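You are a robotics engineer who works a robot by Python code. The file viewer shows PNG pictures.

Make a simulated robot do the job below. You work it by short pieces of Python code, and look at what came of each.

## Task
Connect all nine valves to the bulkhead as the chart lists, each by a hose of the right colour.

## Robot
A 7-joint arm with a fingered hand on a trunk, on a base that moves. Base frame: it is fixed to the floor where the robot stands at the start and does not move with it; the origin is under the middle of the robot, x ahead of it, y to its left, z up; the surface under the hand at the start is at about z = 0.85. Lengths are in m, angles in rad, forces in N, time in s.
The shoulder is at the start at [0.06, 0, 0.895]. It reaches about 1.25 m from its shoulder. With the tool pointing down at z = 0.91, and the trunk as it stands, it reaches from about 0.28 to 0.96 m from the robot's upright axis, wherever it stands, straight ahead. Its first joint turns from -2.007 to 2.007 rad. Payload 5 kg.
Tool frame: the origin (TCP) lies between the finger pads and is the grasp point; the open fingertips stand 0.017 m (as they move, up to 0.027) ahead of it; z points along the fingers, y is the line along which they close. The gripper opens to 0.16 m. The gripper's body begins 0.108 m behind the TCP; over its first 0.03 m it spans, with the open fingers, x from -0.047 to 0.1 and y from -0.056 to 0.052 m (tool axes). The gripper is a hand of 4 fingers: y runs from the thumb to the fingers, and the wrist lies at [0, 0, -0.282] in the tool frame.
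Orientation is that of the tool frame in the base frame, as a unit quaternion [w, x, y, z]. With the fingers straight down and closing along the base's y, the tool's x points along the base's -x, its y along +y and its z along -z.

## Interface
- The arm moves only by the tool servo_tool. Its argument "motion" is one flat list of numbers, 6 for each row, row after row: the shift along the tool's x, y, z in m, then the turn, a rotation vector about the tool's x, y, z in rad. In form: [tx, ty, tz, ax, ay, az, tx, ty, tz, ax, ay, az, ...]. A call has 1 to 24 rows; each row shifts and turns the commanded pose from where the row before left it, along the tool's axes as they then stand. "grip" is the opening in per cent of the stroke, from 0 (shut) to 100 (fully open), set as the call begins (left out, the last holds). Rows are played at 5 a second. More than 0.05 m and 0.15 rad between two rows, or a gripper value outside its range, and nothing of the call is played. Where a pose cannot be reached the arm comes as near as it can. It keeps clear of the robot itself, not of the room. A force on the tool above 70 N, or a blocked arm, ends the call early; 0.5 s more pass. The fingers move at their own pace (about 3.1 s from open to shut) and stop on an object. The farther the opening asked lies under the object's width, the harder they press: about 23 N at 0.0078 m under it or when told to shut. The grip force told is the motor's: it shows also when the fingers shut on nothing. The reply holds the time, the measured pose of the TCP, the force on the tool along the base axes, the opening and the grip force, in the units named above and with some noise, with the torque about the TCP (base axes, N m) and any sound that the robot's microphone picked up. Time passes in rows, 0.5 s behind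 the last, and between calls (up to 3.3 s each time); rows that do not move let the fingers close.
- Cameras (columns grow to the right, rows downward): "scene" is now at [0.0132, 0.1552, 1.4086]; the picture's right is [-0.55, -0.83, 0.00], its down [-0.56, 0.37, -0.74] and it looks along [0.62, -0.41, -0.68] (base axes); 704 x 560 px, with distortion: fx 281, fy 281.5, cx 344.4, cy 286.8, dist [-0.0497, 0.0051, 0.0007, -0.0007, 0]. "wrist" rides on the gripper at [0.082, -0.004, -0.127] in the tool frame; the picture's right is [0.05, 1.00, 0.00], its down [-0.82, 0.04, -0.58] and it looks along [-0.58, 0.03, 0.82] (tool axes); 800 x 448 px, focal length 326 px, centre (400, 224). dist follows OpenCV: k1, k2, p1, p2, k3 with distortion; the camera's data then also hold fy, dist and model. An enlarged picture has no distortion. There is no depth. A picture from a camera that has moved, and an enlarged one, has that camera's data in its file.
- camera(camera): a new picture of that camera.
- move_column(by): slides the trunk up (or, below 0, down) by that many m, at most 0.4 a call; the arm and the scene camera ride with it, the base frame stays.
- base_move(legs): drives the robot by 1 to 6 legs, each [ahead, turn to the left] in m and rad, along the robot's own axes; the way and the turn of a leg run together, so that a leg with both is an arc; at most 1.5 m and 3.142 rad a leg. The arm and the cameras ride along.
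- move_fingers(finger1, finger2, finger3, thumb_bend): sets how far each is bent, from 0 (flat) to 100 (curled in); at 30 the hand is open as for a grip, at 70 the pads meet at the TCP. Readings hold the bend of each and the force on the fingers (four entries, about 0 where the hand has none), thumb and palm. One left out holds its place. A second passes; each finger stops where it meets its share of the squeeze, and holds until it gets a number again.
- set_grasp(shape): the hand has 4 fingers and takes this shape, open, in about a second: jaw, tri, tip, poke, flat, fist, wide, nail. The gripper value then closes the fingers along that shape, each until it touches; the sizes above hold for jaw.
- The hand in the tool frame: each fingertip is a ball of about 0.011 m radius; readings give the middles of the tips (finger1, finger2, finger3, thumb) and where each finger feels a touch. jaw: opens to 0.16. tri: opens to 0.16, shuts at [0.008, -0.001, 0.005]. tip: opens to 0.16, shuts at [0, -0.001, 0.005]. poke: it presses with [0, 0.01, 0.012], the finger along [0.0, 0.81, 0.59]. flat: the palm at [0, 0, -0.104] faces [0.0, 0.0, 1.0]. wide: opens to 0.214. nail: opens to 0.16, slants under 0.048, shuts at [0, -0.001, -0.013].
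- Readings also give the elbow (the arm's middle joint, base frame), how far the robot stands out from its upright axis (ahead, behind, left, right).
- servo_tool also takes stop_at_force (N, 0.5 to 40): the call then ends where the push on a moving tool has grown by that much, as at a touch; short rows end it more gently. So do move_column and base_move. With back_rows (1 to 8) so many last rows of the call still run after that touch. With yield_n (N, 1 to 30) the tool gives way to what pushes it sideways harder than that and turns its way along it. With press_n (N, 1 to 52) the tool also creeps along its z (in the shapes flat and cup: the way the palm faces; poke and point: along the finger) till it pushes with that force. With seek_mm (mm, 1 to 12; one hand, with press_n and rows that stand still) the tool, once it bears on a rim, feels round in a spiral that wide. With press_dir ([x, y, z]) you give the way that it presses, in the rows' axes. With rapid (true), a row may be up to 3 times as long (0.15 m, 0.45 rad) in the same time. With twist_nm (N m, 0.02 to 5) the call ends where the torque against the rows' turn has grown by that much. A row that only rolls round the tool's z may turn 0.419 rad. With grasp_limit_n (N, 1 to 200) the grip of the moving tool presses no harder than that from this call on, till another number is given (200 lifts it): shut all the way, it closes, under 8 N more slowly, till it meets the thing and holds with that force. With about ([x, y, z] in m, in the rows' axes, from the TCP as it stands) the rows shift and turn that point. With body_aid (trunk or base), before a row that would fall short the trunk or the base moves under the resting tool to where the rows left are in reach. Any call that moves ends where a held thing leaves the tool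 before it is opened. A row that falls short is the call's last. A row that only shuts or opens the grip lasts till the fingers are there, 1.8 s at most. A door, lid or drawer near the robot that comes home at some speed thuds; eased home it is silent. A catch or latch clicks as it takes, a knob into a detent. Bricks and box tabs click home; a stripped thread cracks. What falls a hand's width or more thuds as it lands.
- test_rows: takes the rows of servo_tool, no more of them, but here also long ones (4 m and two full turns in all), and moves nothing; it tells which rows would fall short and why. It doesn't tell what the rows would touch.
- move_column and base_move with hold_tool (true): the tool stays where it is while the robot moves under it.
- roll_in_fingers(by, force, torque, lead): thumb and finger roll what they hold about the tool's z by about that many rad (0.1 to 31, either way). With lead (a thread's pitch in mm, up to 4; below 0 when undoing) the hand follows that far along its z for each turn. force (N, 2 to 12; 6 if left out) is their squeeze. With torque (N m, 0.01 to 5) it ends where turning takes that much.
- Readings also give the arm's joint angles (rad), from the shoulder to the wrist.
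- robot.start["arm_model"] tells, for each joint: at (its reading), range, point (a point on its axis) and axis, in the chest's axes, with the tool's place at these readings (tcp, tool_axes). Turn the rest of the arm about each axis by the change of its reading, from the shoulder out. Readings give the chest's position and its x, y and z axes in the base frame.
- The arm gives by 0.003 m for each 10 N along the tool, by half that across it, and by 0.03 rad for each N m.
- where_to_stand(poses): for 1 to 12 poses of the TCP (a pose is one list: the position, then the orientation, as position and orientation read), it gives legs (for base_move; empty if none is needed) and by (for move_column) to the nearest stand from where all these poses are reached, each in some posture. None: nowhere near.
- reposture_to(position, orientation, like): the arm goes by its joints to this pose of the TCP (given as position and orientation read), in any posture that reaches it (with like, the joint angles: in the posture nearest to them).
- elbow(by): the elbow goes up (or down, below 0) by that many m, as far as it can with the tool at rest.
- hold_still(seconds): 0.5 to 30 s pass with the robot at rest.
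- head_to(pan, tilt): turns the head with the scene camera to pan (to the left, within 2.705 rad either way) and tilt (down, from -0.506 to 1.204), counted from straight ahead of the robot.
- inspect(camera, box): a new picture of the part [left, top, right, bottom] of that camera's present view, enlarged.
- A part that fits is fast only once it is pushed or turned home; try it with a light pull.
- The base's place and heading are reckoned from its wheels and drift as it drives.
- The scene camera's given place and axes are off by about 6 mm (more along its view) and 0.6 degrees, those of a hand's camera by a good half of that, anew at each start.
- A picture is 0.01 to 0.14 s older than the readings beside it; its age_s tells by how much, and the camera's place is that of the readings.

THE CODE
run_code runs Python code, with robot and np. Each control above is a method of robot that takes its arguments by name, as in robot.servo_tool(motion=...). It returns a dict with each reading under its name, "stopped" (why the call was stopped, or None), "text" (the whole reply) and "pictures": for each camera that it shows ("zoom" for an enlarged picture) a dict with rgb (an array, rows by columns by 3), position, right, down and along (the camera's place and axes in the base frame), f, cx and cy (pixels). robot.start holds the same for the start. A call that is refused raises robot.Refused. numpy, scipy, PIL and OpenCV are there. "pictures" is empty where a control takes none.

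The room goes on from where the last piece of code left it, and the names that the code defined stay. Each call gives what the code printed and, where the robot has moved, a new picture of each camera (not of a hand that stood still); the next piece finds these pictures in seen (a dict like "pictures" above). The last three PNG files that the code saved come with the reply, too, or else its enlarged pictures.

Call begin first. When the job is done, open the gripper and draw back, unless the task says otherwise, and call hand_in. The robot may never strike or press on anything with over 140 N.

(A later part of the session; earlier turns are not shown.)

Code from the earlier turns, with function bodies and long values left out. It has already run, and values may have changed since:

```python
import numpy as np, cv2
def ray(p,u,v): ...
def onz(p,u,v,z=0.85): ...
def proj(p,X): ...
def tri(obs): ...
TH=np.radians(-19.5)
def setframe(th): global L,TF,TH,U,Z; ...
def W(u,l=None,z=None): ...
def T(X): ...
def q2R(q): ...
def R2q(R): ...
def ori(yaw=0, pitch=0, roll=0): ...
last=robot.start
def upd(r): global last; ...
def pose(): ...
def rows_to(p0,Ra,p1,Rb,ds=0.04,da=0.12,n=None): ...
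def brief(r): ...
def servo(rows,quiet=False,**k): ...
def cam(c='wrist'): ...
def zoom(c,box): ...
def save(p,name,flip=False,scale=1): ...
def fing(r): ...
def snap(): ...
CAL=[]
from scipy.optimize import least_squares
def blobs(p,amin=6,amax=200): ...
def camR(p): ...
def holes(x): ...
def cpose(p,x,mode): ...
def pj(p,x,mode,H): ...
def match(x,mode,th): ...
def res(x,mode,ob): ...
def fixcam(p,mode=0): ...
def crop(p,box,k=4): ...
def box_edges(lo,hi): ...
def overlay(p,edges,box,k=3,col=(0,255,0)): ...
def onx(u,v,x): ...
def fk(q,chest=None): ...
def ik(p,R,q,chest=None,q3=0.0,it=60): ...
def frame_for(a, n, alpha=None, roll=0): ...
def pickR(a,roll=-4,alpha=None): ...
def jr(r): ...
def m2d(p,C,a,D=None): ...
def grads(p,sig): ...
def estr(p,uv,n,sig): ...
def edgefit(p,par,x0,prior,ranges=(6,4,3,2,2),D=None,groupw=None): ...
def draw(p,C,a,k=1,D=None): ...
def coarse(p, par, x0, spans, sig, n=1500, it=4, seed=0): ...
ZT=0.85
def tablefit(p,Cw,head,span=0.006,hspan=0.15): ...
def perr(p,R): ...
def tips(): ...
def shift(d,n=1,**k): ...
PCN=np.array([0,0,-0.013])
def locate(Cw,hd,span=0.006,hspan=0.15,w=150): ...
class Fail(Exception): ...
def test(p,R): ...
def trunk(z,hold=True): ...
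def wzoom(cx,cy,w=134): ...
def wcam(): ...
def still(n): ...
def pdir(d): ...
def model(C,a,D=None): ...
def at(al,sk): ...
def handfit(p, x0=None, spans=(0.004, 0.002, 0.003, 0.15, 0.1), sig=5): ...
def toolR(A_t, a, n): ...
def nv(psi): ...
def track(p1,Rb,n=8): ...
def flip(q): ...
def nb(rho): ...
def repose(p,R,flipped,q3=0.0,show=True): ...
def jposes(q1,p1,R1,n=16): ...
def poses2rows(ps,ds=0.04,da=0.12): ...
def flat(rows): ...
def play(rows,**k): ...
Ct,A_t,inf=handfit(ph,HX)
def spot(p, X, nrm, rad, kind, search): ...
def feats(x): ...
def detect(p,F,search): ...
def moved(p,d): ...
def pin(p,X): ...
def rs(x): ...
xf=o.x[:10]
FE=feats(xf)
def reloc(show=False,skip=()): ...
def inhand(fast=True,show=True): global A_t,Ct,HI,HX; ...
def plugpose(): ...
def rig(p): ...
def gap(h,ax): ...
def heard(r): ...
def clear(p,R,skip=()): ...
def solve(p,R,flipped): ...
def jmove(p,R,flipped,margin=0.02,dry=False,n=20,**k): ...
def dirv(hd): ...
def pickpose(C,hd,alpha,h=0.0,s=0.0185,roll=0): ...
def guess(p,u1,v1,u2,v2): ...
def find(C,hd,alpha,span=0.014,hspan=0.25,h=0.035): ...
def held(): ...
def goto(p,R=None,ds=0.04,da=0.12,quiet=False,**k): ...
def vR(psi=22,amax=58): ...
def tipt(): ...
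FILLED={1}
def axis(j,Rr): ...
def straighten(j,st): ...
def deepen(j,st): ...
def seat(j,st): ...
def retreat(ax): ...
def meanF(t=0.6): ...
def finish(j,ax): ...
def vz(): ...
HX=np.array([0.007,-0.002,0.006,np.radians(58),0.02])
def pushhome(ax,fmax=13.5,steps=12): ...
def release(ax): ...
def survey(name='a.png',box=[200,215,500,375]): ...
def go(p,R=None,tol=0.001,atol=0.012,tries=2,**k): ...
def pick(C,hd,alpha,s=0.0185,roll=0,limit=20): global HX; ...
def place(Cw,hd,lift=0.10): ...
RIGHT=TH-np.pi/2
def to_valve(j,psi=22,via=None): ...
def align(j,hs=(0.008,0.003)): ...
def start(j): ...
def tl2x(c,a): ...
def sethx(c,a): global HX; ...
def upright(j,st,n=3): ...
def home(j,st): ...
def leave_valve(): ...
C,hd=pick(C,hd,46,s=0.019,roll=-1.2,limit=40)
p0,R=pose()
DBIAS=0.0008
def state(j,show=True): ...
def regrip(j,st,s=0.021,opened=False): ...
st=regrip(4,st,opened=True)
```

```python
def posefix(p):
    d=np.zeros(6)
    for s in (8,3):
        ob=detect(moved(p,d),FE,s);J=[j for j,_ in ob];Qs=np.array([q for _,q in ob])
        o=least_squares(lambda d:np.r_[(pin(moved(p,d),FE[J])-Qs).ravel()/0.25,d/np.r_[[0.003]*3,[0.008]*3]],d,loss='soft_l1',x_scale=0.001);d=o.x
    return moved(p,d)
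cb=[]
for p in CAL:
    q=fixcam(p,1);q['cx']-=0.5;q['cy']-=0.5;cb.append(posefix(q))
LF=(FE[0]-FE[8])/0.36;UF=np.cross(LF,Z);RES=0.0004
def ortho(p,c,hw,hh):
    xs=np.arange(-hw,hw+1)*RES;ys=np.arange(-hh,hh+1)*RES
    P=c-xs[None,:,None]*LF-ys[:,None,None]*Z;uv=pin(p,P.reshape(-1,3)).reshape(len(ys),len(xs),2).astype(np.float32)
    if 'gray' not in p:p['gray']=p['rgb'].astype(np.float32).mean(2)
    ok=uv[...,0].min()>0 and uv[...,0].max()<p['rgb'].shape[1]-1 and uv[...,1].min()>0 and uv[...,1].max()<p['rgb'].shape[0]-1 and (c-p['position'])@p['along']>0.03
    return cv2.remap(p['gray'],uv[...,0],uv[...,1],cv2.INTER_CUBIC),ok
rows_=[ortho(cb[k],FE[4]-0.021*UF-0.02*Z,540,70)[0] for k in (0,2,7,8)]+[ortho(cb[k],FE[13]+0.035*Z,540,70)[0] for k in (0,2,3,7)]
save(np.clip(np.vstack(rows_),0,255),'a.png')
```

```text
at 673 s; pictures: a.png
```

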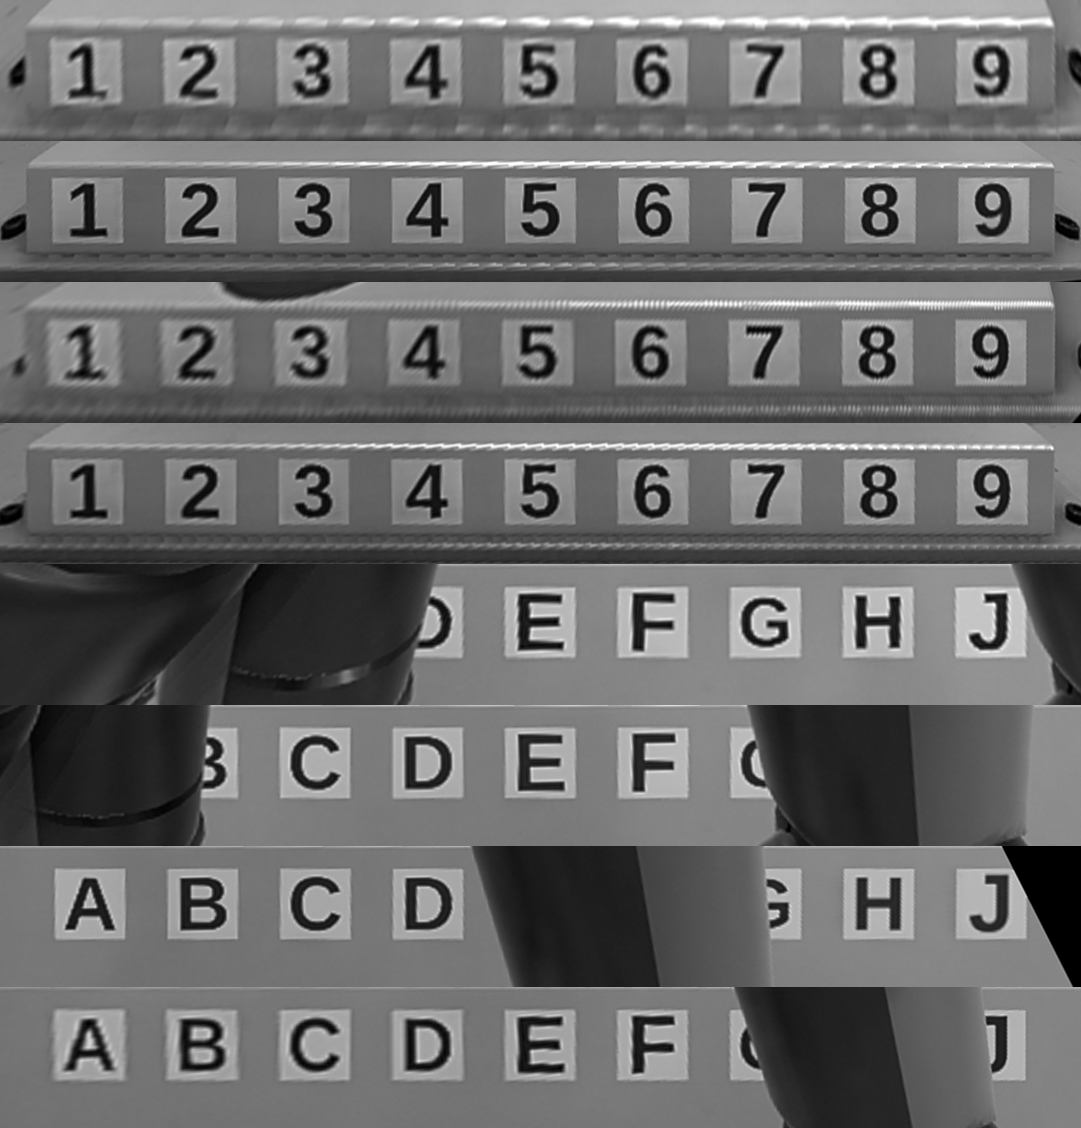

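```python
LAB=np.r_[FE[:9]-0.0222*UF-0.02*Z,FE[9:18]+0.040*Z-0.0003*UF]
src=[2]*9+[3,3,3,3,2,2,0,3,3]
TM=[ortho(cb[k],LAB[i],38,36)[0] for i,k in enumerate(src)]
def labdet(p,LABp,search):
    out=[];m=int(search/RES)
    for i in range(18):
        c=LABp[i]-p['position']
        if (c@UF)/np.linalg.norm(c)<0.2 or not ortho(p,LABp[i],36,34)[1]:continue
        im,_=ortho(p,LABp[i],38+m,36+m);cc=cv2.matchTemplate(im,TM[i],cv2.TM_CCOEFF_NORMED)
        y,x=np.unravel_index(cc.argmax(),cc.shape)
        if cc[y,x]<0.8 or min(x,y)==0 or max(x,y)==2*m:continue
        dx=0.5*(cc[y,x-1]-cc[y,x+1])/(cc[y,x-1]-2*cc[y,x]+cc[y,x+1]);dy=0.5*(cc[y-1,x]-cc[y+1,x])/(cc[y-1,x]-2*cc[y,x]+cc[y+1,x])
        X=LABp[i]-(x+dx-m)*RES*LF-(y+dy-m)*RES*Z;out.append((27+i,pin(p,X[None])[0]))
    return out
obs=[detect(p,FE,3)+labdet(p,LAB,0.003) for p in cb];print([sum(j>=27 for j,_ in o) for o in obs])
LAB0=LAB.copy()
def allf(x):return np.r_[feats(np.r_[xf[:3],x[:6],xf[9]]),LAB0+x[6:60].reshape(18,3)@TF.T+np.r_[[x[60]]*9,[x[61]]*9][:,None]*UF]
def rs(x):
    F=allf(x);out=[]
    for k,(p,o) in enumerate(zip(cb,obs)):
        d=x[62+6*k:68+6*k];out.append((pin(moved(p,d),F[[j for j,_ in o]])-np.array([q for _,q in o])).ravel()/0.15)
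    out.append((x[6:60].reshape(18,3)/[0.00005,0.001,0.001]).ravel());out.append((x[62:].reshape(-1,6)/np.r_[[0.003]*3,[0.01]*3]).ravel())
    return np.concatenate(out)
o=least_squares(rs,np.r_[xf[3:9],np.zeros(56+6*len(cb))],loss='soft_l1',x_scale=0.001)
FA=allf(o.x);print('rms',0.15*o.fun[:-54-54].std(),'plane',o.x[60:62],T(FA[13]-FA[4]),T(FA[22]-FA[4]),np.abs(o.x[6:60]).max())
FE=FA[:27];LAB=FA[27:];VH=FE[:9];BH=FE[9:18]
def reloc(show=False,skip=()):
    upd(robot.hold_still(seconds=0.5));p=rig(cam());d=np.zeros(6);p['gray']=p['rgb'].astype(np.float32).mean(2)
    for s,sl in ((12,0.009),(4,0.003),(2.5,0.002)):
        pm=moved(p,d);ob=[(j,q) for j,q in detect(pm,FE,s) if j not in skip]+labdet(pm,LAB,sl)
        if len(ob)<3:
            save(p,'c.png');raise Fail('few features %d'%len(ob))
        J=[j for j,_ in ob];Qs=np.array([q for _,q in ob])
        o=least_squares(lambda d:np.r_[(pin(moved(p,d),FA[J])-Qs).ravel()/0.25,d/np.r_[[0.003]*3,[0.008]*3]],d,loss='soft_l1',x_scale=0.001);d=o.x
    pm=moved(p,d);Rr=camR(p)@camR(pm).T
    F=(FE-pm['position'])@Rr.T+p['position']
    cov=np.linalg.inv(o.jac.T@o.jac);p['sd']=np.sqrt(np.diag(cov))[:3].max()
    if show:print('reloc',J,'rms',round(0.25*o.fun[:-6].std(),2),'d',(T(d[:3])*1000).round(1),np.degrees(d[3:]).round(2),'sd',(np.sqrt(np.diag(cov))[:3]*1000).round(2))
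    return F,Rr,p
_=reloc(True,FILLED)
r=jmove(*pickpose(W(0.45,-0.42,0.8565),RIGHT,46,0.17),False,margin=0.04);sv=survey('c.png')
```

```text
[14, 13, 13, 13, 15, 13, 8, 15, 14]
rms 0.0468707592395972 plane [-0.0001 -0.0001] [0.1027 0.0002 0.1255] [0.0438 0.     0.0171] 0.00014709021562349367
reloc [9, 10, 11, 12, 13, 14, 15, 16, 17, 19, 20, 21, 22, 23, 36, 37, 38, 39, 40, 41, 42, 43] rms 0.04 d [ 1.4 -0.5 -2.4] [-0.65  0.3  -0.06] sd [0.33 0.72 0.99]
at 679 s; pictures: scene, wrist, c.png
```

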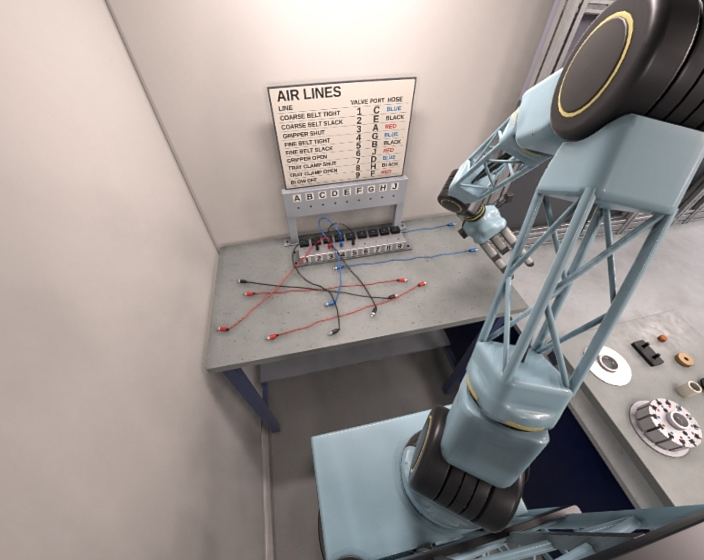

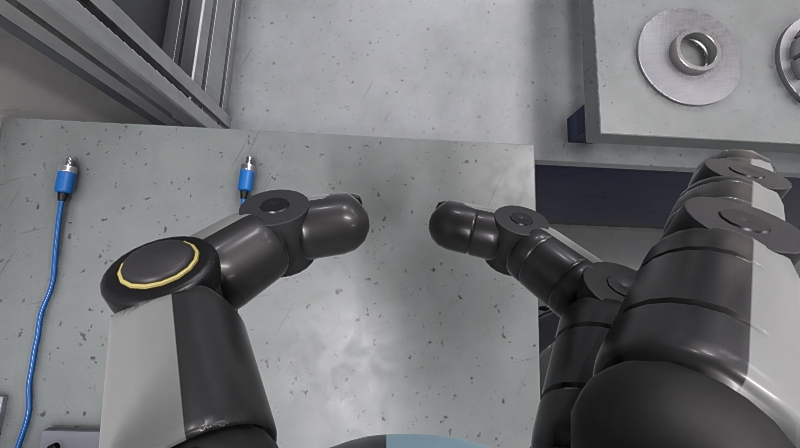

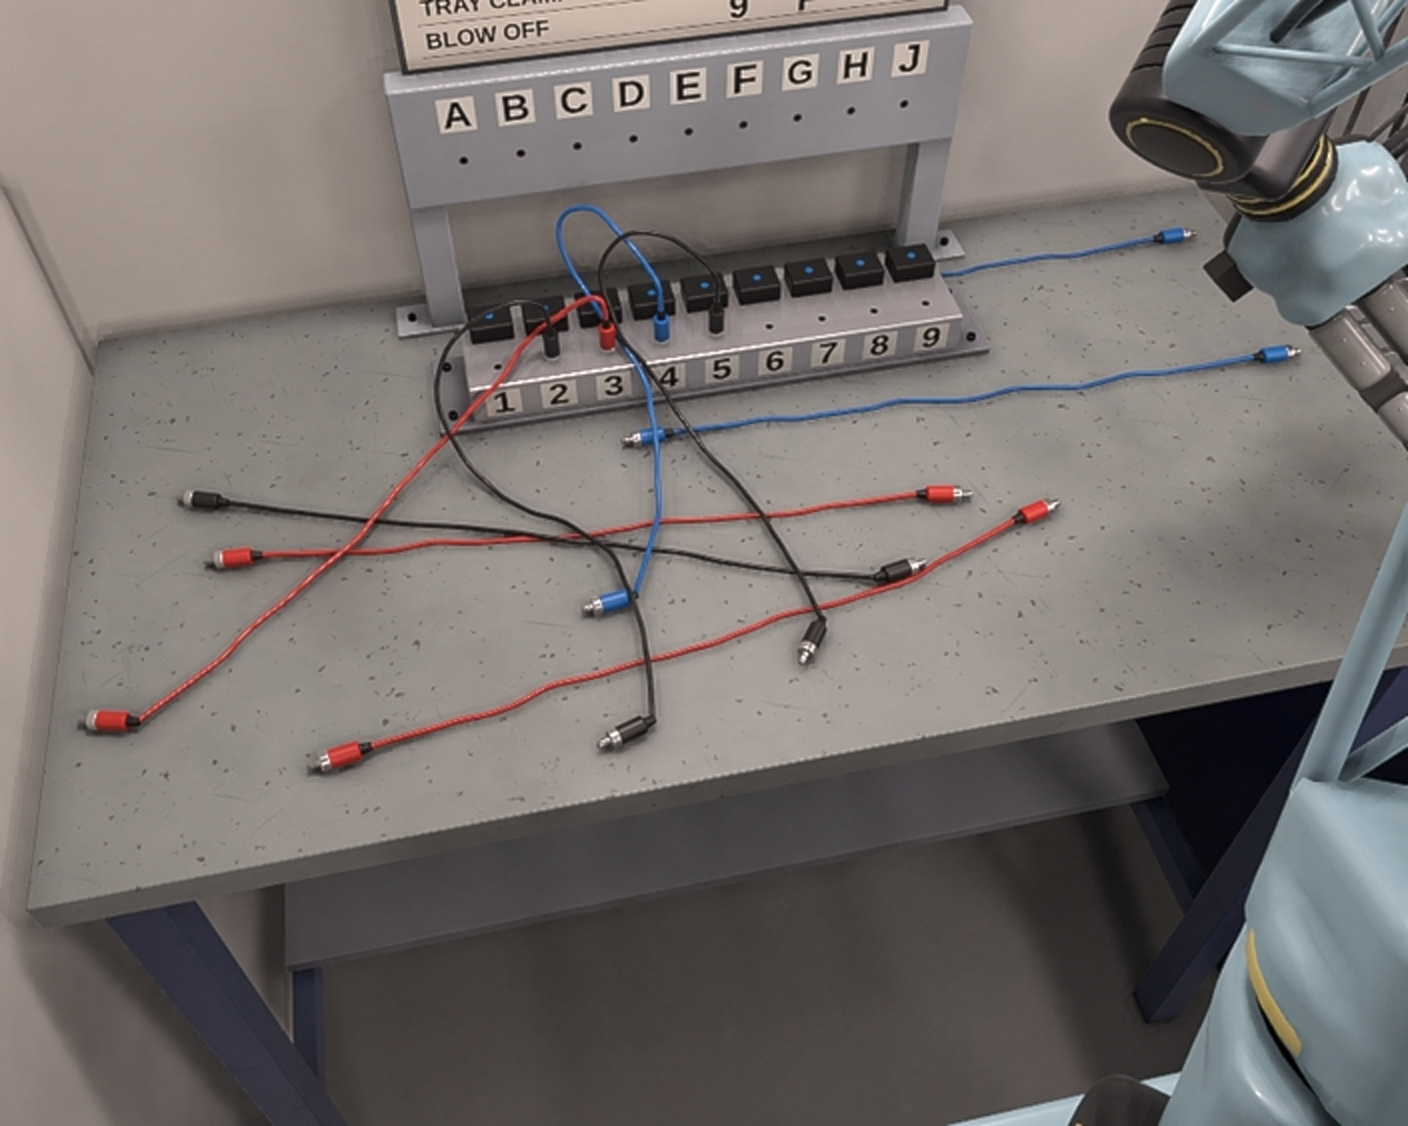

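```python
def sguess(p,u1,v1,u2,v2,k=2):
    C,hd=guess(p,u1/k,v1/k,u2/k,v2/k);C=C+W(-0.008,0.006,0);print('guess',T(C),round(np.degrees(hd-TH)));return C,hd
Cg,hd=sguess(sv,610,740,643,724)
p,R=pickpose(Cg,hd,76,0.16);jmove(p,R,False,dry=True)
r=jmove(p,R,False,margin=0.05,n=24);jr(r)
r=go(*pickpose(Cg,hd,76,0.09),tol=0.003,atol=0.03)
```

```text
guess [0.3371 0.1431 0.8565] 108
[-0.15  0.11 -0.    2.27  0.33  0.83 -0.4 ] (0.0984, 'table', 7) 40
[ 0.449 -0.411  1.025]
[ 0.434 -0.305  1.005]
[ 0.415 -0.196  0.992]
[ 0.393 -0.085  0.988]
[0.369 0.025 0.994]
[0.344 0.129 1.011]
  q [ 0.3   0.13  0.48  2.27  0.26  0.81 -0.33] []
at 692 s; pictures: scene, wrist
```

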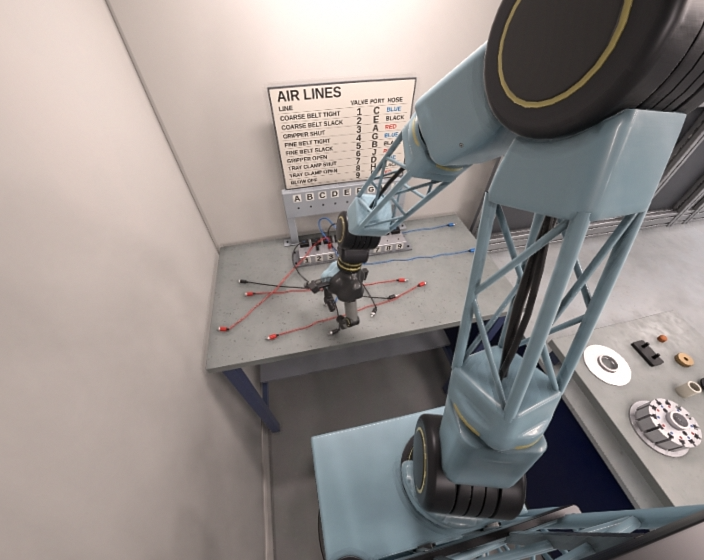

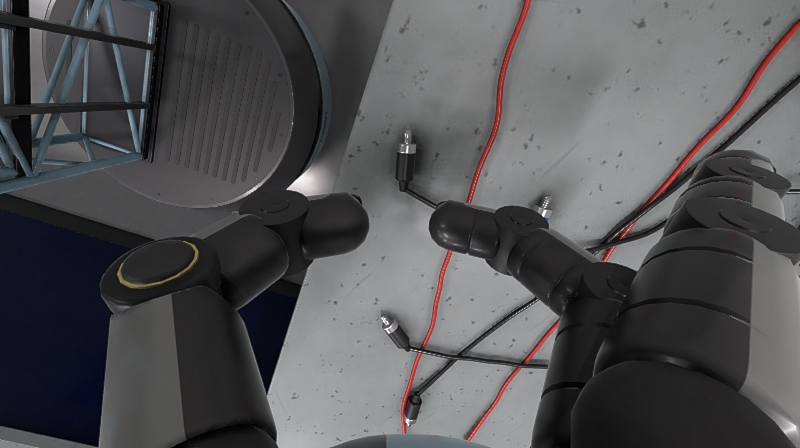

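```python
Cg,hd=guess(rig(cam()),408,144,405,180)
C,hd=find(Cg,hd,76,0.008,0.15)
C,hd=pick(C,hd,76,s=0.017,roll=-1,limit=40)
def flatpose(Cw,hd,alpha=None,h=0):
    # held plug lying level at Cw; alpha: the hand's angle to the level axis
    A=A_t if alpha is None else at(np.radians(alpha),HX[4])
    R=toolR(A,dirv(hd),-Z);c=np.array(Cw,float);c[2]=ZT+0.0065+h
    return c-0.017*dirv(hd)-R@(Ct-0.017*A_t),R
for fl in (False,True):
    for al in (None,60,38):
        print(fl,al,solve(*flatpose(W(0.365,0.0,0),TH-np.radians(100),al,0.0),fl).round(2))
    Rb=toolR(at(np.radians(48),0),U,nb(55));print('bulk',solve(BH[4]-0.05*U-Rb@Ct,Rb,fl).round(2),clear(BH[4]-0.009*U-Rb@Ct,Rb))
```

```text
found [0.3406 0.1479 0.8578] 107.4 0.88
touch: tips z [0.8751 0.8627 0.8596 0.8636] [0.0, 0.0, 2.1, 0.0, 0.0, 0.0]
[21.0, 74.0, 6.0, 58.0] [[0.0296, 0.1007, 0.0016], [0.0001, 0.0121, -0.0113], [-0.0303, 0.1199, -0.011], [0.0005, -0.0183, -0.0141]] 0.0058 [0.2, 3.5, 3.9, 0.0, 3.4, 0.0] 4.6
[9.0, 74.0, 4.0, 59.0] [[0.0295, 0.1141, -0.0056], [0.0004, 0.0121, -0.0112], [-0.03, 0.1227, -0.0127], [0.0001, -0.017, -0.0133]] 0.1202 [0.0, 8.9, 0.0, 0.0, 8.9, 0.1] 8.6
hand [ 4.56 -3.29  6.98] [78.6  0.7] 0.67
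False None [-0.15  0.41 -0.    2.33 -0.41  0.49 -2.45]
False 60 [-0.32  0.51 -0.    2.26 -0.7   0.76 -2.05]
False 38 [-0.45  0.69 -0.    2.15 -0.81  1.1  -1.85]
bulk [-0.25  0.61  0.    1.89 -1.76  0.88  2.88] (0.015, 'panel', 1)
True None [-0.15  0.41 -0.    2.33  2.73 -0.49  0.69]
True 60 [-0.32  0.51 -0.    2.26  2.44 -0.76  1.09]
True 38 [-0.45  0.69 -0.    2.15  2.34 -1.1   1.29]
bulk [-0.25  0.61  0.    1.89  1.38 -0.88 -0.27] (0.015, 'panel', 1)
at 706 s; pictures: scene, wrist, a.png, b.png
```

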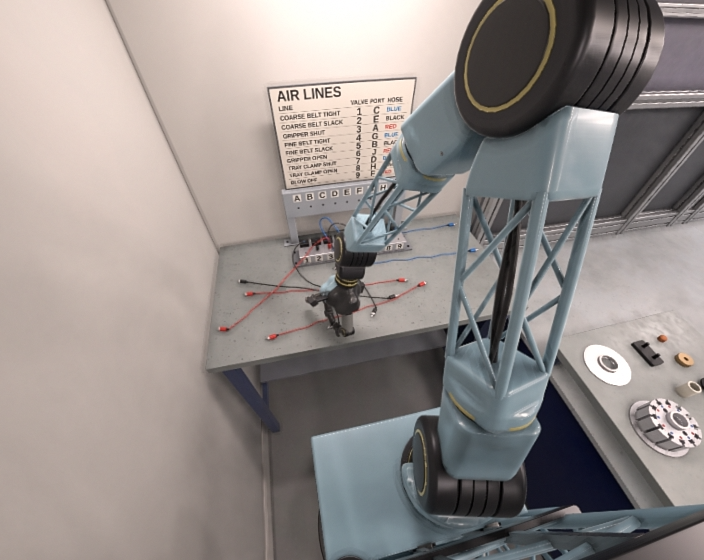

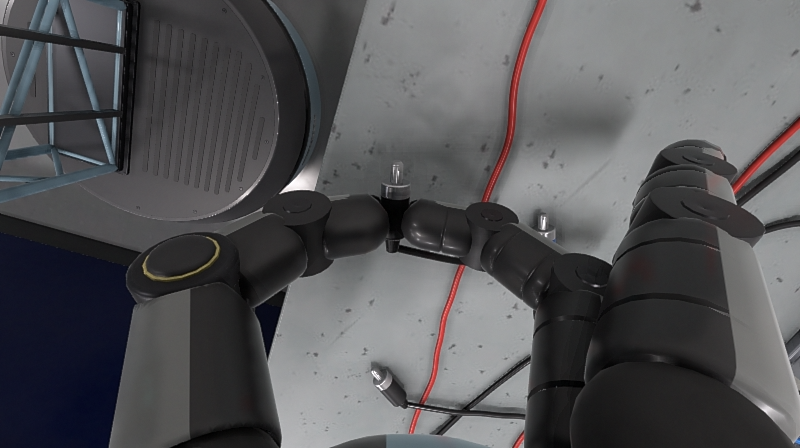

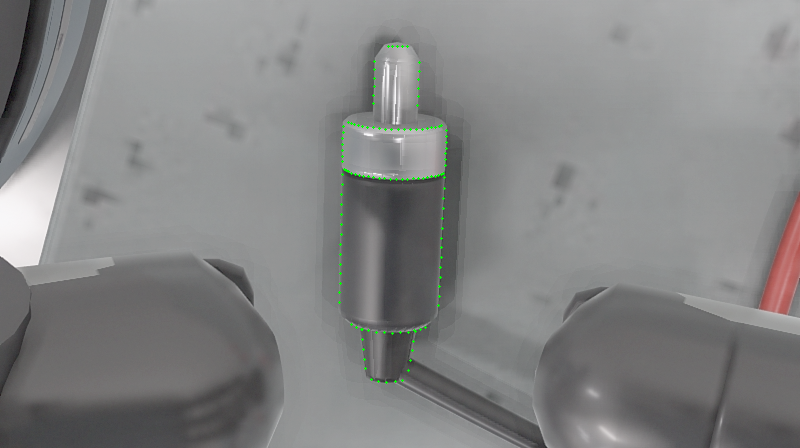

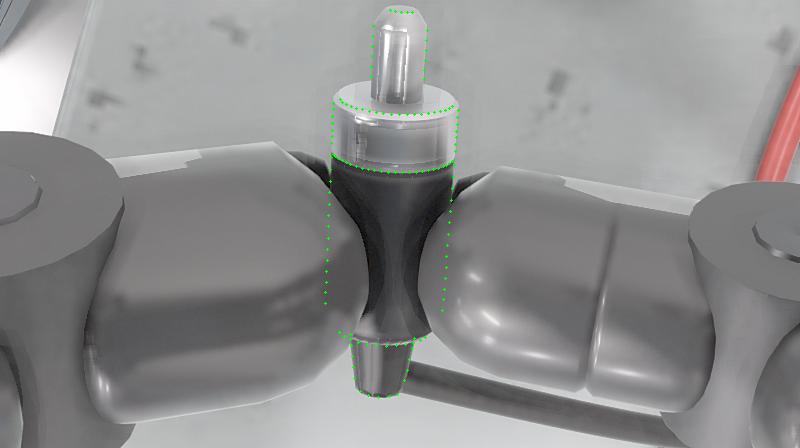

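```python
def edge_down(Cw,hd=None,lift=0.09,via=None):
    hd=TH-np.radians(95) if hd is None else hd
    p0,R=pose()
    if p0[2]<ZT+lift:go(p0+(ZT+lift-p0[2])*Z,R,tol=0.005,atol=0.04)
    if via is not None:go(*flatpose(*via,None,lift),tol=0.005,atol=0.04)
    go(*flatpose(Cw,hd,None,lift),tol=0.005,atol=0.04)
    go(*flatpose(Cw,hd,None,0.012),tol=0.002,atol=0.02,ds=0.025,stop_at_force=4)
    r=shift(-0.02*Z,10,stop_at_force=2,quiet=True);c,a=plugpose();print('down at',T(c),r['stopped'] is not None,r['finger forces'],tips()[:,2])
    if not r['stopped']:raise Fail('no table')
def tilt_hand(deg,n=None,press=2):
    n=n or max(3,int(abs(deg)/3.5));pv=Ct-0.017*A_t
    R=pose()[1];ay=R.T@np.cross(plugpose()[1]*[1,1,0],-Z);ay/=np.linalg.norm(ay);ay*=np.sign(ay[1])
    r=servo([[0,0,0]+list(ay*np.radians(deg)/n)]*n,about=[float(x) for x in pv],quiet=True,stop_at_force=6)
    print('tilted',T(r['ft_force']).round(1),r['finger forces'],tips()[:,2],r['stopped']);return r
edge_down(W(0.342,0.06,0),via=(W(0.345,0.10,0),TH+np.radians(185)))
c0,a0=plugpose();r=tilt_hand(15);sethx(c0,a0);inf=inhand(False);save(inf['im'],'a.png');print(T(plugpose()[1]))
```

```text
down at [0.3414 0.0604 0.8584] True [0.1, 9.6, 0.0, 0.0, 9.7, 0.0] [0.8653 0.866  0.8614 0.8671]
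tilted [ 0.3 -0.3  2. ] [0.1, 10.0, 0.0, 0.0, 10.1, 0.0] [0.8734 0.8652 0.8542 0.8661] None
hand [ 4.38 -2.07  6.86] [73.5  1.6] 0.46
[-0.1021 -0.9805  0.1681]
at 721 s; pictures: scene, wrist, a.png
```

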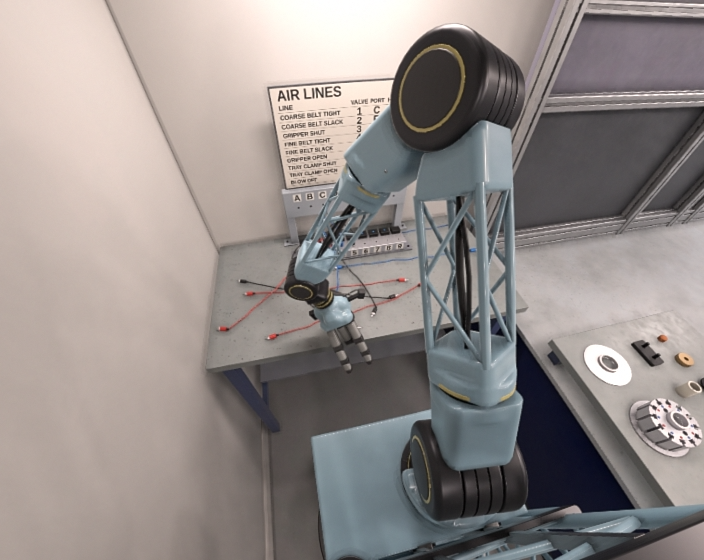

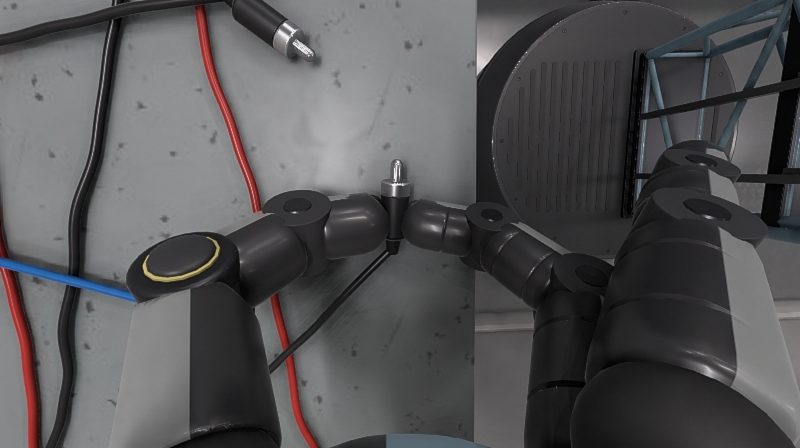

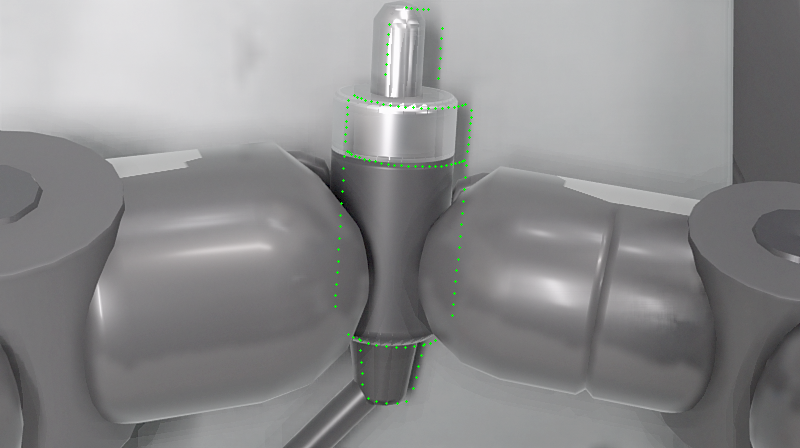

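```python
def inhand(fast=True,show=True,alphas=None):
    global HX,Ct,A_t,HI
    p=wzoom(397,212,190);best=handfit(p,HX,sig=0)
    if not fast or best[2]['inl']<0.55:
        c=[best]
        for sg,sp in ((5,(0.004,0.002,0.003,0.15,0.08)),(3,(0.002,0.0012,0.002,0.1,0.04))):
            c.append(handfit(p,HX,sp,sg))
            if max(x[2]['inl'] for x in c)>0.66:break
        if max(x[2]['inl'] for x in c)<0.6:
            for dl in (-0.0015,0,0.0015):
                for da in (-0.12,0,0.12):
                    x=max(c,key=lambda x:x[2]['inl'])[2]['x'].copy();x[0]+=dl;x[3]+=da;x[1]=HX[1];x[4]=HX[4];c.append(handfit(p,x,sig=0))
        best=max(c,key=lambda x:x[2]['inl'])
    Ct,A_t,inf=best;HX,HI=inf['x'],inf
    if show:print('hand',(HX[:3]*1000).round(2),np.degrees(HX[3:]).round(1),round(inf['inl'],2))
    return inf
HX=np.array([0.0045,-0.0033,0.007,np.radians(69),0.01]);inhand(False)
r=tilt_hand(25)
r=shift(0.03*Z,5);fing(r)
HX=np.array([0.0045,-0.0033,0.007,np.radians(50),0.01]);inf=inhand(False);save(inf['im'],'a.png');print(T(plugpose()[1]))
```

```text
hand [ 4.25 -3.18  5.72] [72.2  0. ] 0.63
tilted [0.6 0.3 0.6] [0.1, 9.5, 0.0, 0.0, 10.0, 0.0] [0.8827 0.8661 0.8469 0.867 ] stopped in row 7: the force on the tool changed by as much as was asked; the commanded pose now lies on the row's line, as far along as the tool got
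t 724.3 T [0.3408 0.0707 0.8872] F [ 0.2 -0.2  0.6] M [ 0.01 -0.01 -0.01] w 0.1203 gf 9.7 stop None
[9.0, 74.0, 2.0, 59.0] [[0.0301, 0.1144, -0.0059], [0.0003, 0.0114, -0.011], [-0.0301, 0.1239, -0.0141], [0.0001, -0.017, -0.0133]] 0.1203 [0.0, 9.4, 0.1, 0.0, 9.4, 0.0] 9.7
hand [ 4.73 -3.22  6.94] [66.9  0.2] 0.66
[-0.0757 -0.9328  0.3525]
at 724 s; pictures: scene, wrist, a.png
```

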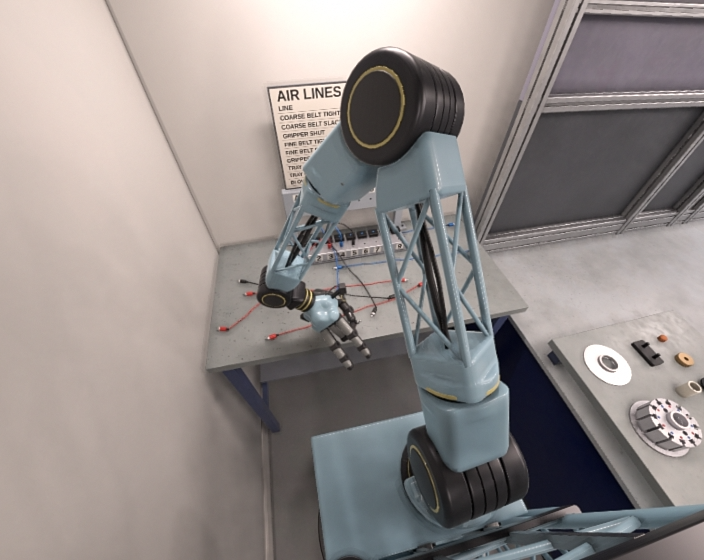

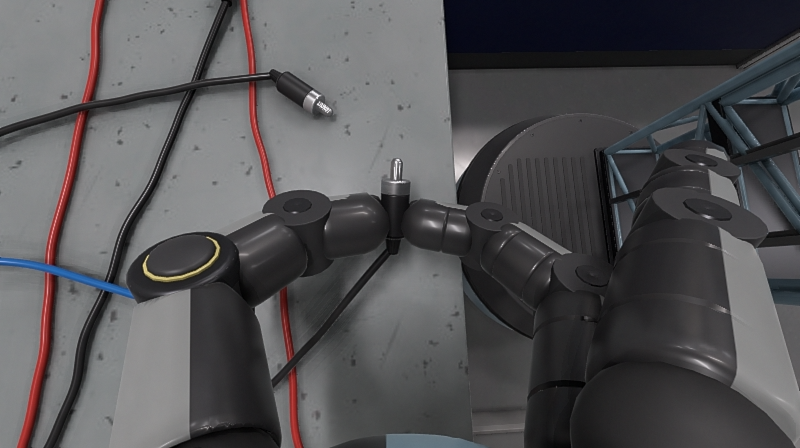

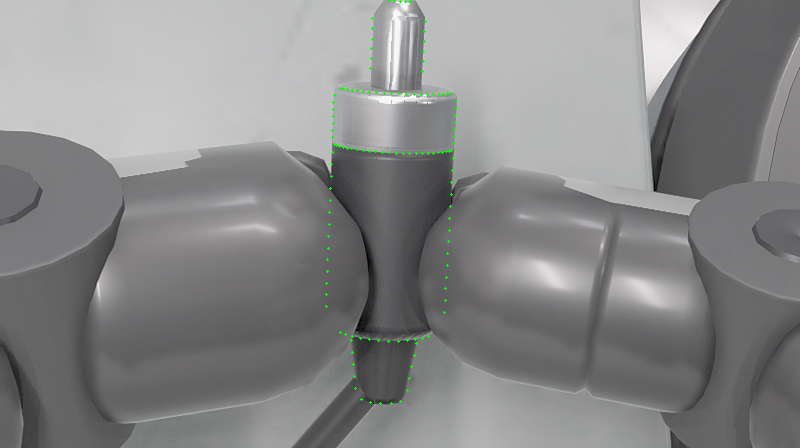

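```python
def repick(alpha=44,s=0.018,limit=40):
    r=shift(-0.04*Z,14,stop_at_force=2,quiet=True)
    if not r['stopped']:raise Fail('no table')
    c,a=plugpose();hd=np.arctan2(a[1],a[0]);c[2]=ZT+0.0065
    r=servo(still(3),grip=15,quiet=True);r=servo(still(1),grip=15,quiet=True)
    C,hd,inf=locate(c,hd,0.008,0.25,190);print('lies at',T(C),round(np.degrees(hd-TH),1),round(inf['inl'],2));save(inf['im'],'a.png')
    if inf['inl']<0.45:raise Fail('plug not found')
    r=shift(0.014*Z,3,quiet=True)
    return pick(C,hd,alpha,s=s,limit=limit)
C,hd=repick()
```

```text
lies at [0.3408 0.0578 0.857 ] -94.4 0.8
touch: tips z [0.8863 0.862  0.8426 0.8641] [0.1, 0.0, 0.0, 0.0, 0.0, 0.1]
[19.0, 74.0, 19.0, 59.0] [[0.0294, 0.1047, -0.0004], [0.0008, 0.0116, -0.0114], [-0.0299, 0.1046, 0.0001], [-0.0002, -0.0177, -0.0143]] 0.0054 [0.0, 4.5, 0.0, 0.0, 4.2, 0.0] 2.9
[4.0, 74.0, 2.0, 59.0] [[0.0301, 0.1225, -0.0128], [-0.0008, 0.0109, -0.0114], [-0.0302, 0.1233, -0.0143], [0.0004, -0.017, -0.0129]] 0.1279 [0.0, 8.7, 0.0, 0.1, 8.7, 0.0] 9.0
hand [ 2.23 -2.95  7.38] [43.  -0.8] 0.68
at 742 s; pictures: scene, wrist, a.png, b.png
```

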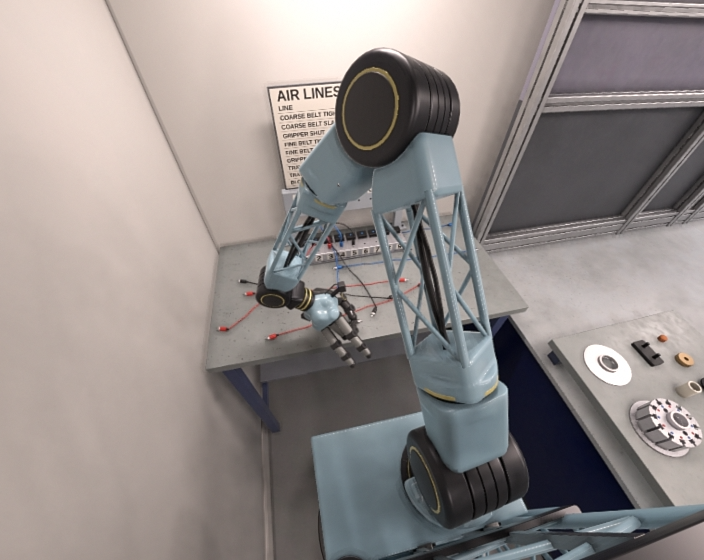

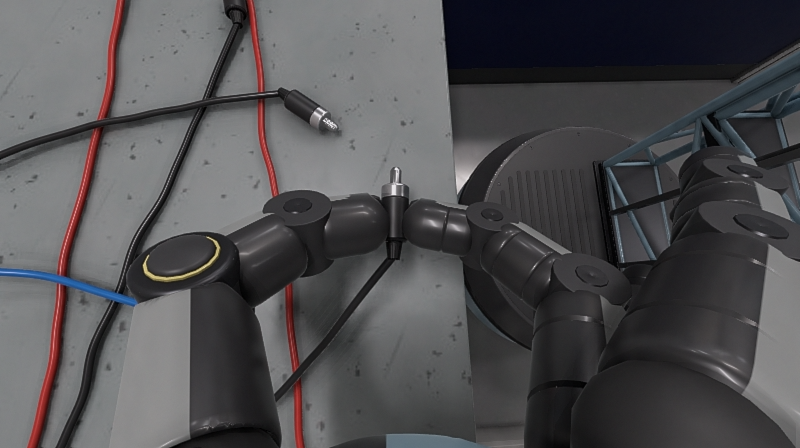

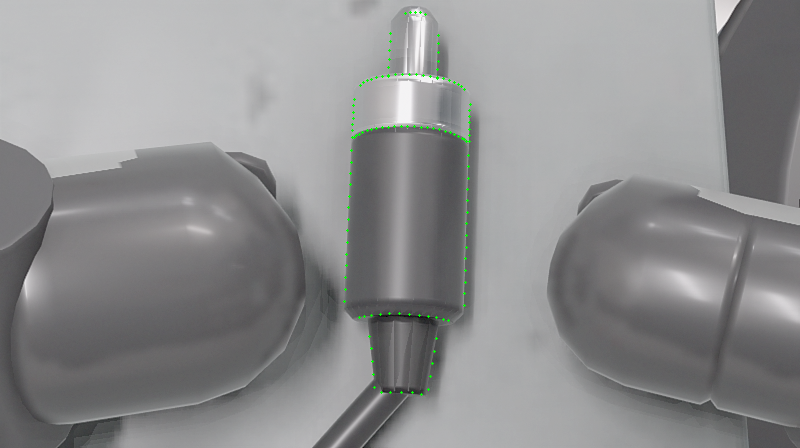

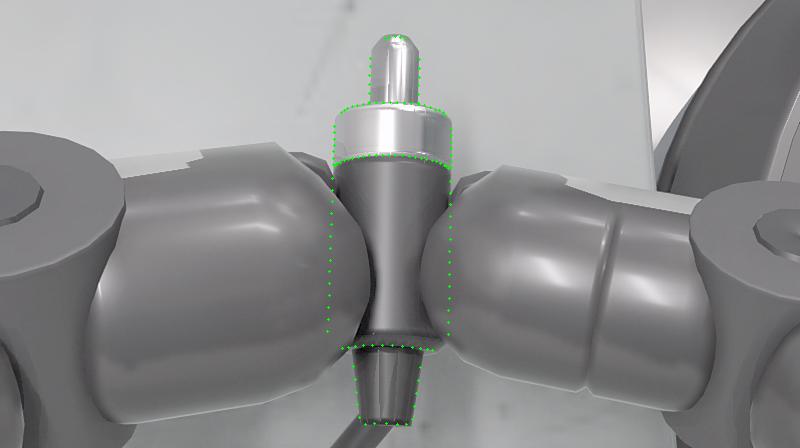

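```python
import inspect
print(brief(last) if 'brief' in globals() else '')
print(HX,Ct,A_t)
```

```text
t 742.2 T [0.3407 0.0664 0.8929] F [ 0.4 -0.4  0.2] M [-0.01  0.02  0.  ] w 0.1279 gf 9.0 stop None
None
[ 0.0022 -0.003   0.0074  0.7508 -0.0146] [ 0.0081 -0.0032  0.0063] [ 0.6821 -0.0146  0.7311]
at 742 s; pictures: none, as the robot has not moved
```

```python
p0,R=pose()
r=go(p0+W(0.10,0.0,0.15),R,tol=0.005,atol=0.04,stop_at_force=5);brief(r);jr(r)
inhand()
Rb=toolR(A_t,U,nb(55))
print(np.array([T(Rb[:,i]) for i in range(3)]).round(2))
jmove(BH[4]-0.14*U-Rb@tipt(),Rb,True,dry=True)
print(clear(BH[4]+0.009*U-Rb@tipt(),Rb))
```

```text
t 749.8 T [0.4397 0.0706 1.043 ] F [-0.4  0.1 -0.2] M [0.02 0.01 0.01] w 0.1296 gf 8.3 stop None
  q [-0.02  0.48  0.57  1.94 -0.84  1.49 -2.08] []
hand [ 2.24 -2.97  7.43] [43.4 -0.8] 0.63
[[ 0.69  0.59  0.42]
 [-0.01 -0.57  0.82]
 [ 0.73 -0.57 -0.39]]
[-0.3   0.48  0.    2.18  1.21 -0.94 -0.01] (0.0462, 'table', 3) 40
[0.44  0.071 1.043]
[0.418 0.182 0.939]
[0.464 0.281 0.908]
[0.567 0.287 0.926]
[0.648 0.173 0.967]
[ 0.623 -0.006  1.022]
(0.0063, 'panel', 1)
at 750 s; pictures: scene, wrist, 920_zoom.png
```

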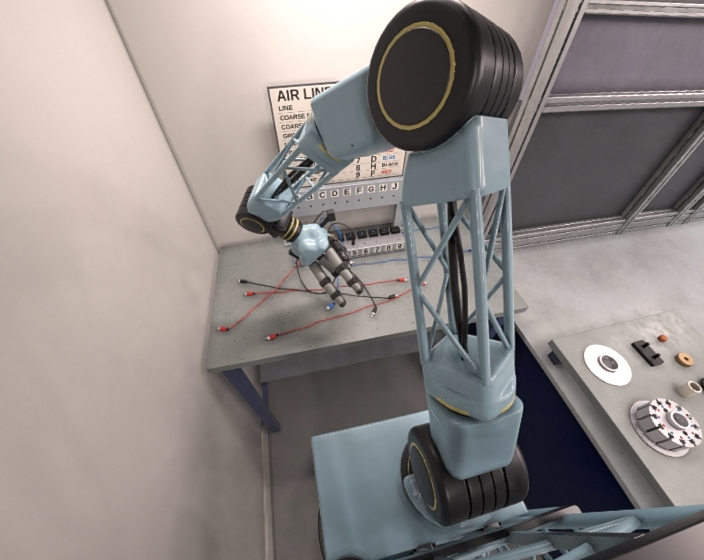

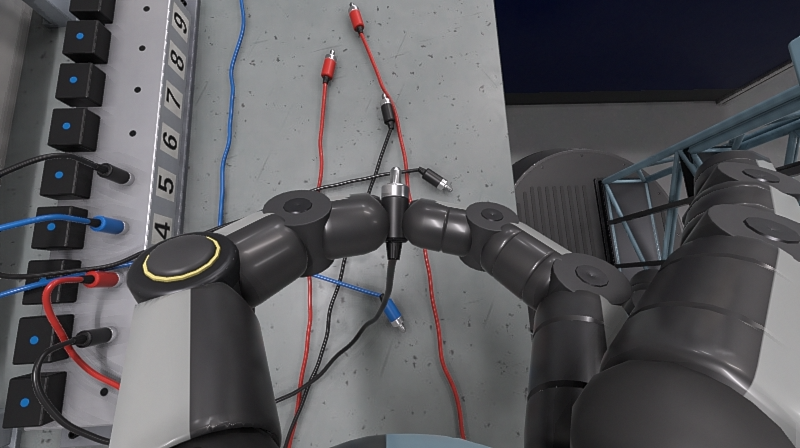

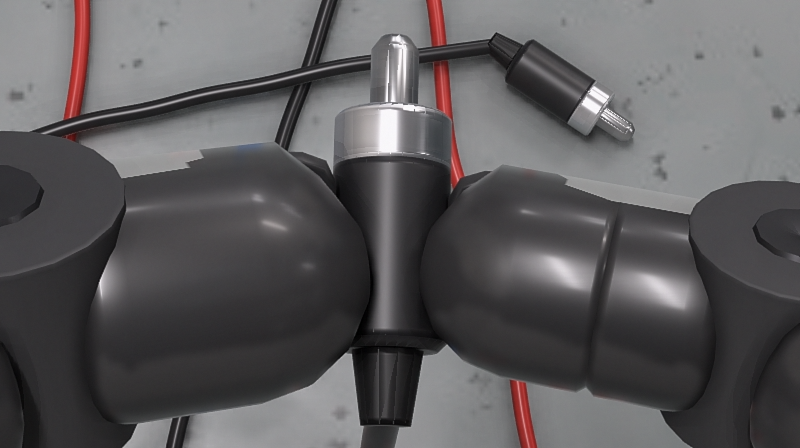

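```python
p0,R=pose()
r=go(W(0.47,-0.02,1.15),R,tol=0.005,atol=0.04,stop_at_force=5)
jmove(W(0.60,0.0,1.13),Rb,True,dry=True)
r=jmove(W(0.60,0.0,1.13),Rb,True,margin=0.05);brief(r);jr(r)
inhand()
Rb=toolR(A_t,U,nb(55))
r=go(BH[4]-0.08*U-Rb@tipt(),Rb,tol=0.002,atol=0.02,stop_at_force=5);brief(r);jr(r)
```

```text
[-0.32  0.27  0.    2.18  1.38 -0.9  -0.27] (0.0823, 'chart', 7) 44
[ 0.472 -0.021  1.15 ]
[0.475 0.119 1.044]
[0.524 0.24  1.028]
[0.607 0.261 1.067]
[0.657 0.16  1.108]
[ 0.6  -0.    1.13]
t 767.0 T [0.5996 0.0009 1.1304] F [ 0.2  0.1 -0.4] M [-0.01 -0.03 -0.02] w 0.1301 gf 9.0 stop None
  q [-0.64  0.28 -0.35  2.18  1.42 -0.82 -0.26] []
hand [ 2.61 -3.01  7.72] [46.5 -0.4] 0.7
t 773.8 T [ 0.6827 -0.0046  1.0209] F [-1.2 -1.5 -0.7] M [-0.03 -0.04  0.05] w 0.1301 gf 8.8 stop None
  q [-0.58  0.59 -0.36  2.    1.41 -0.74 -0.14] []
at 774 s; pictures: scene, wrist, 926_zoom.png
```

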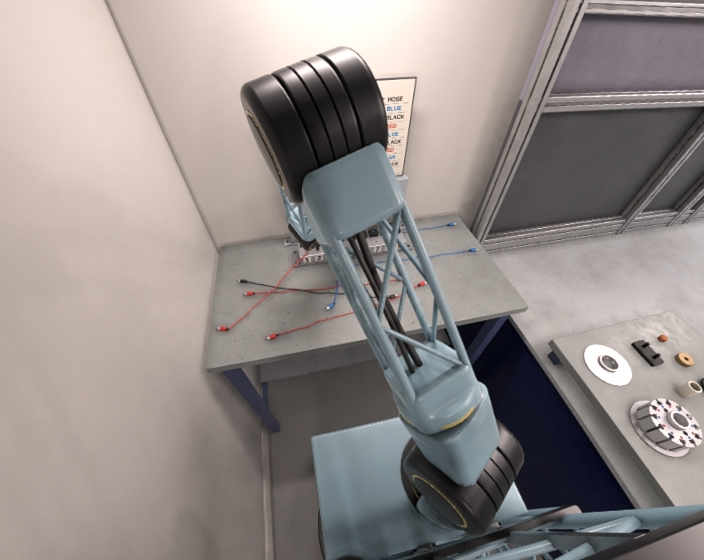

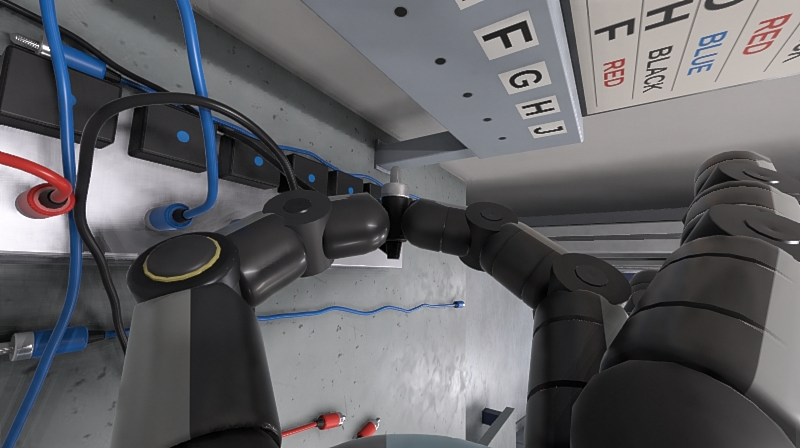

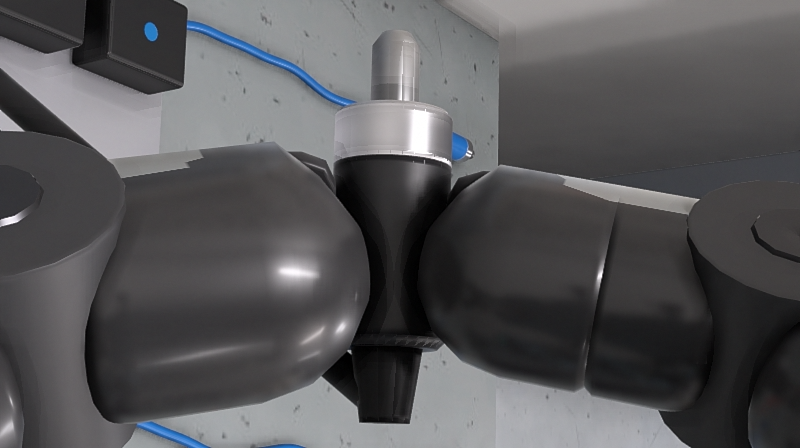

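```python
print(T(meanF()))
F,Rr,p=reloc(True,FILLED)
print((T(F[13]-BH[4])*1000).round(1))
r=go(F[13]-0.025*U-Rb@tipt(),Rb,tol=0.002,atol=0.02,stop_at_force=5);brief(r)
print(T(meanF()))
for k in range(2):
    F,Rr,p=reloc(True,FILLED)
    print((T(F[13]-BH[4])*1000).round(1))
st=state(13)
im=p['rgb'].copy()
for j in range(18):
    u,v=proj(p,F[j])[0]
    if 0<u<800 and 0<v<448:cv2.circle(im,(int(round(u)),int(round(v))),9,(0,255,0),1)
save(im,'a.png',scale=1.5)
```

```text
[-0.109   0.2369 -0.05  ]
reloc [13, 14, 15, 16, 17, 21, 22, 23, 24, 41, 42, 43] rms 0.04 d [-1.  -3.6 -2.2] [0.15 0.22 0.33] sd [0.34 0.19 0.29]
[0.6 4.  1. ]
t 777.6 T [ 0.7375 -0.0027  1.0218] F [-0.5  0.5 -0.2] M [ 0.02  0.02 -0.04] w 0.1301 gf 9.0 stop None
[-0.0413 -0.0899 -0.47  ]
reloc [6, 7, 8, 12, 13, 14, 15, 16, 17, 25, 26, 40, 41, 42, 43] rms 0.04 d [-0.1 -3.7 -1.1] [0.14 0.1  0.29] sd [0.19 0.18 0.18]
[-0.3  3.8  0.6]
reloc [6, 7, 8, 12, 13, 14, 15, 16, 17, 25, 26, 40, 41, 42, 43] rms 0.05 d [-0.1 -3.6 -1.1] [0.13 0.1  0.29] sd [0.19 0.18 0.18]
[-0.2  3.7  0.6]
  h 25.1 lat [ 0.  -0.2  0.5] tilt 1.0 alpha 47.2 inl 0.74
at 780 s; pictures: scene, wrist, a.png
```

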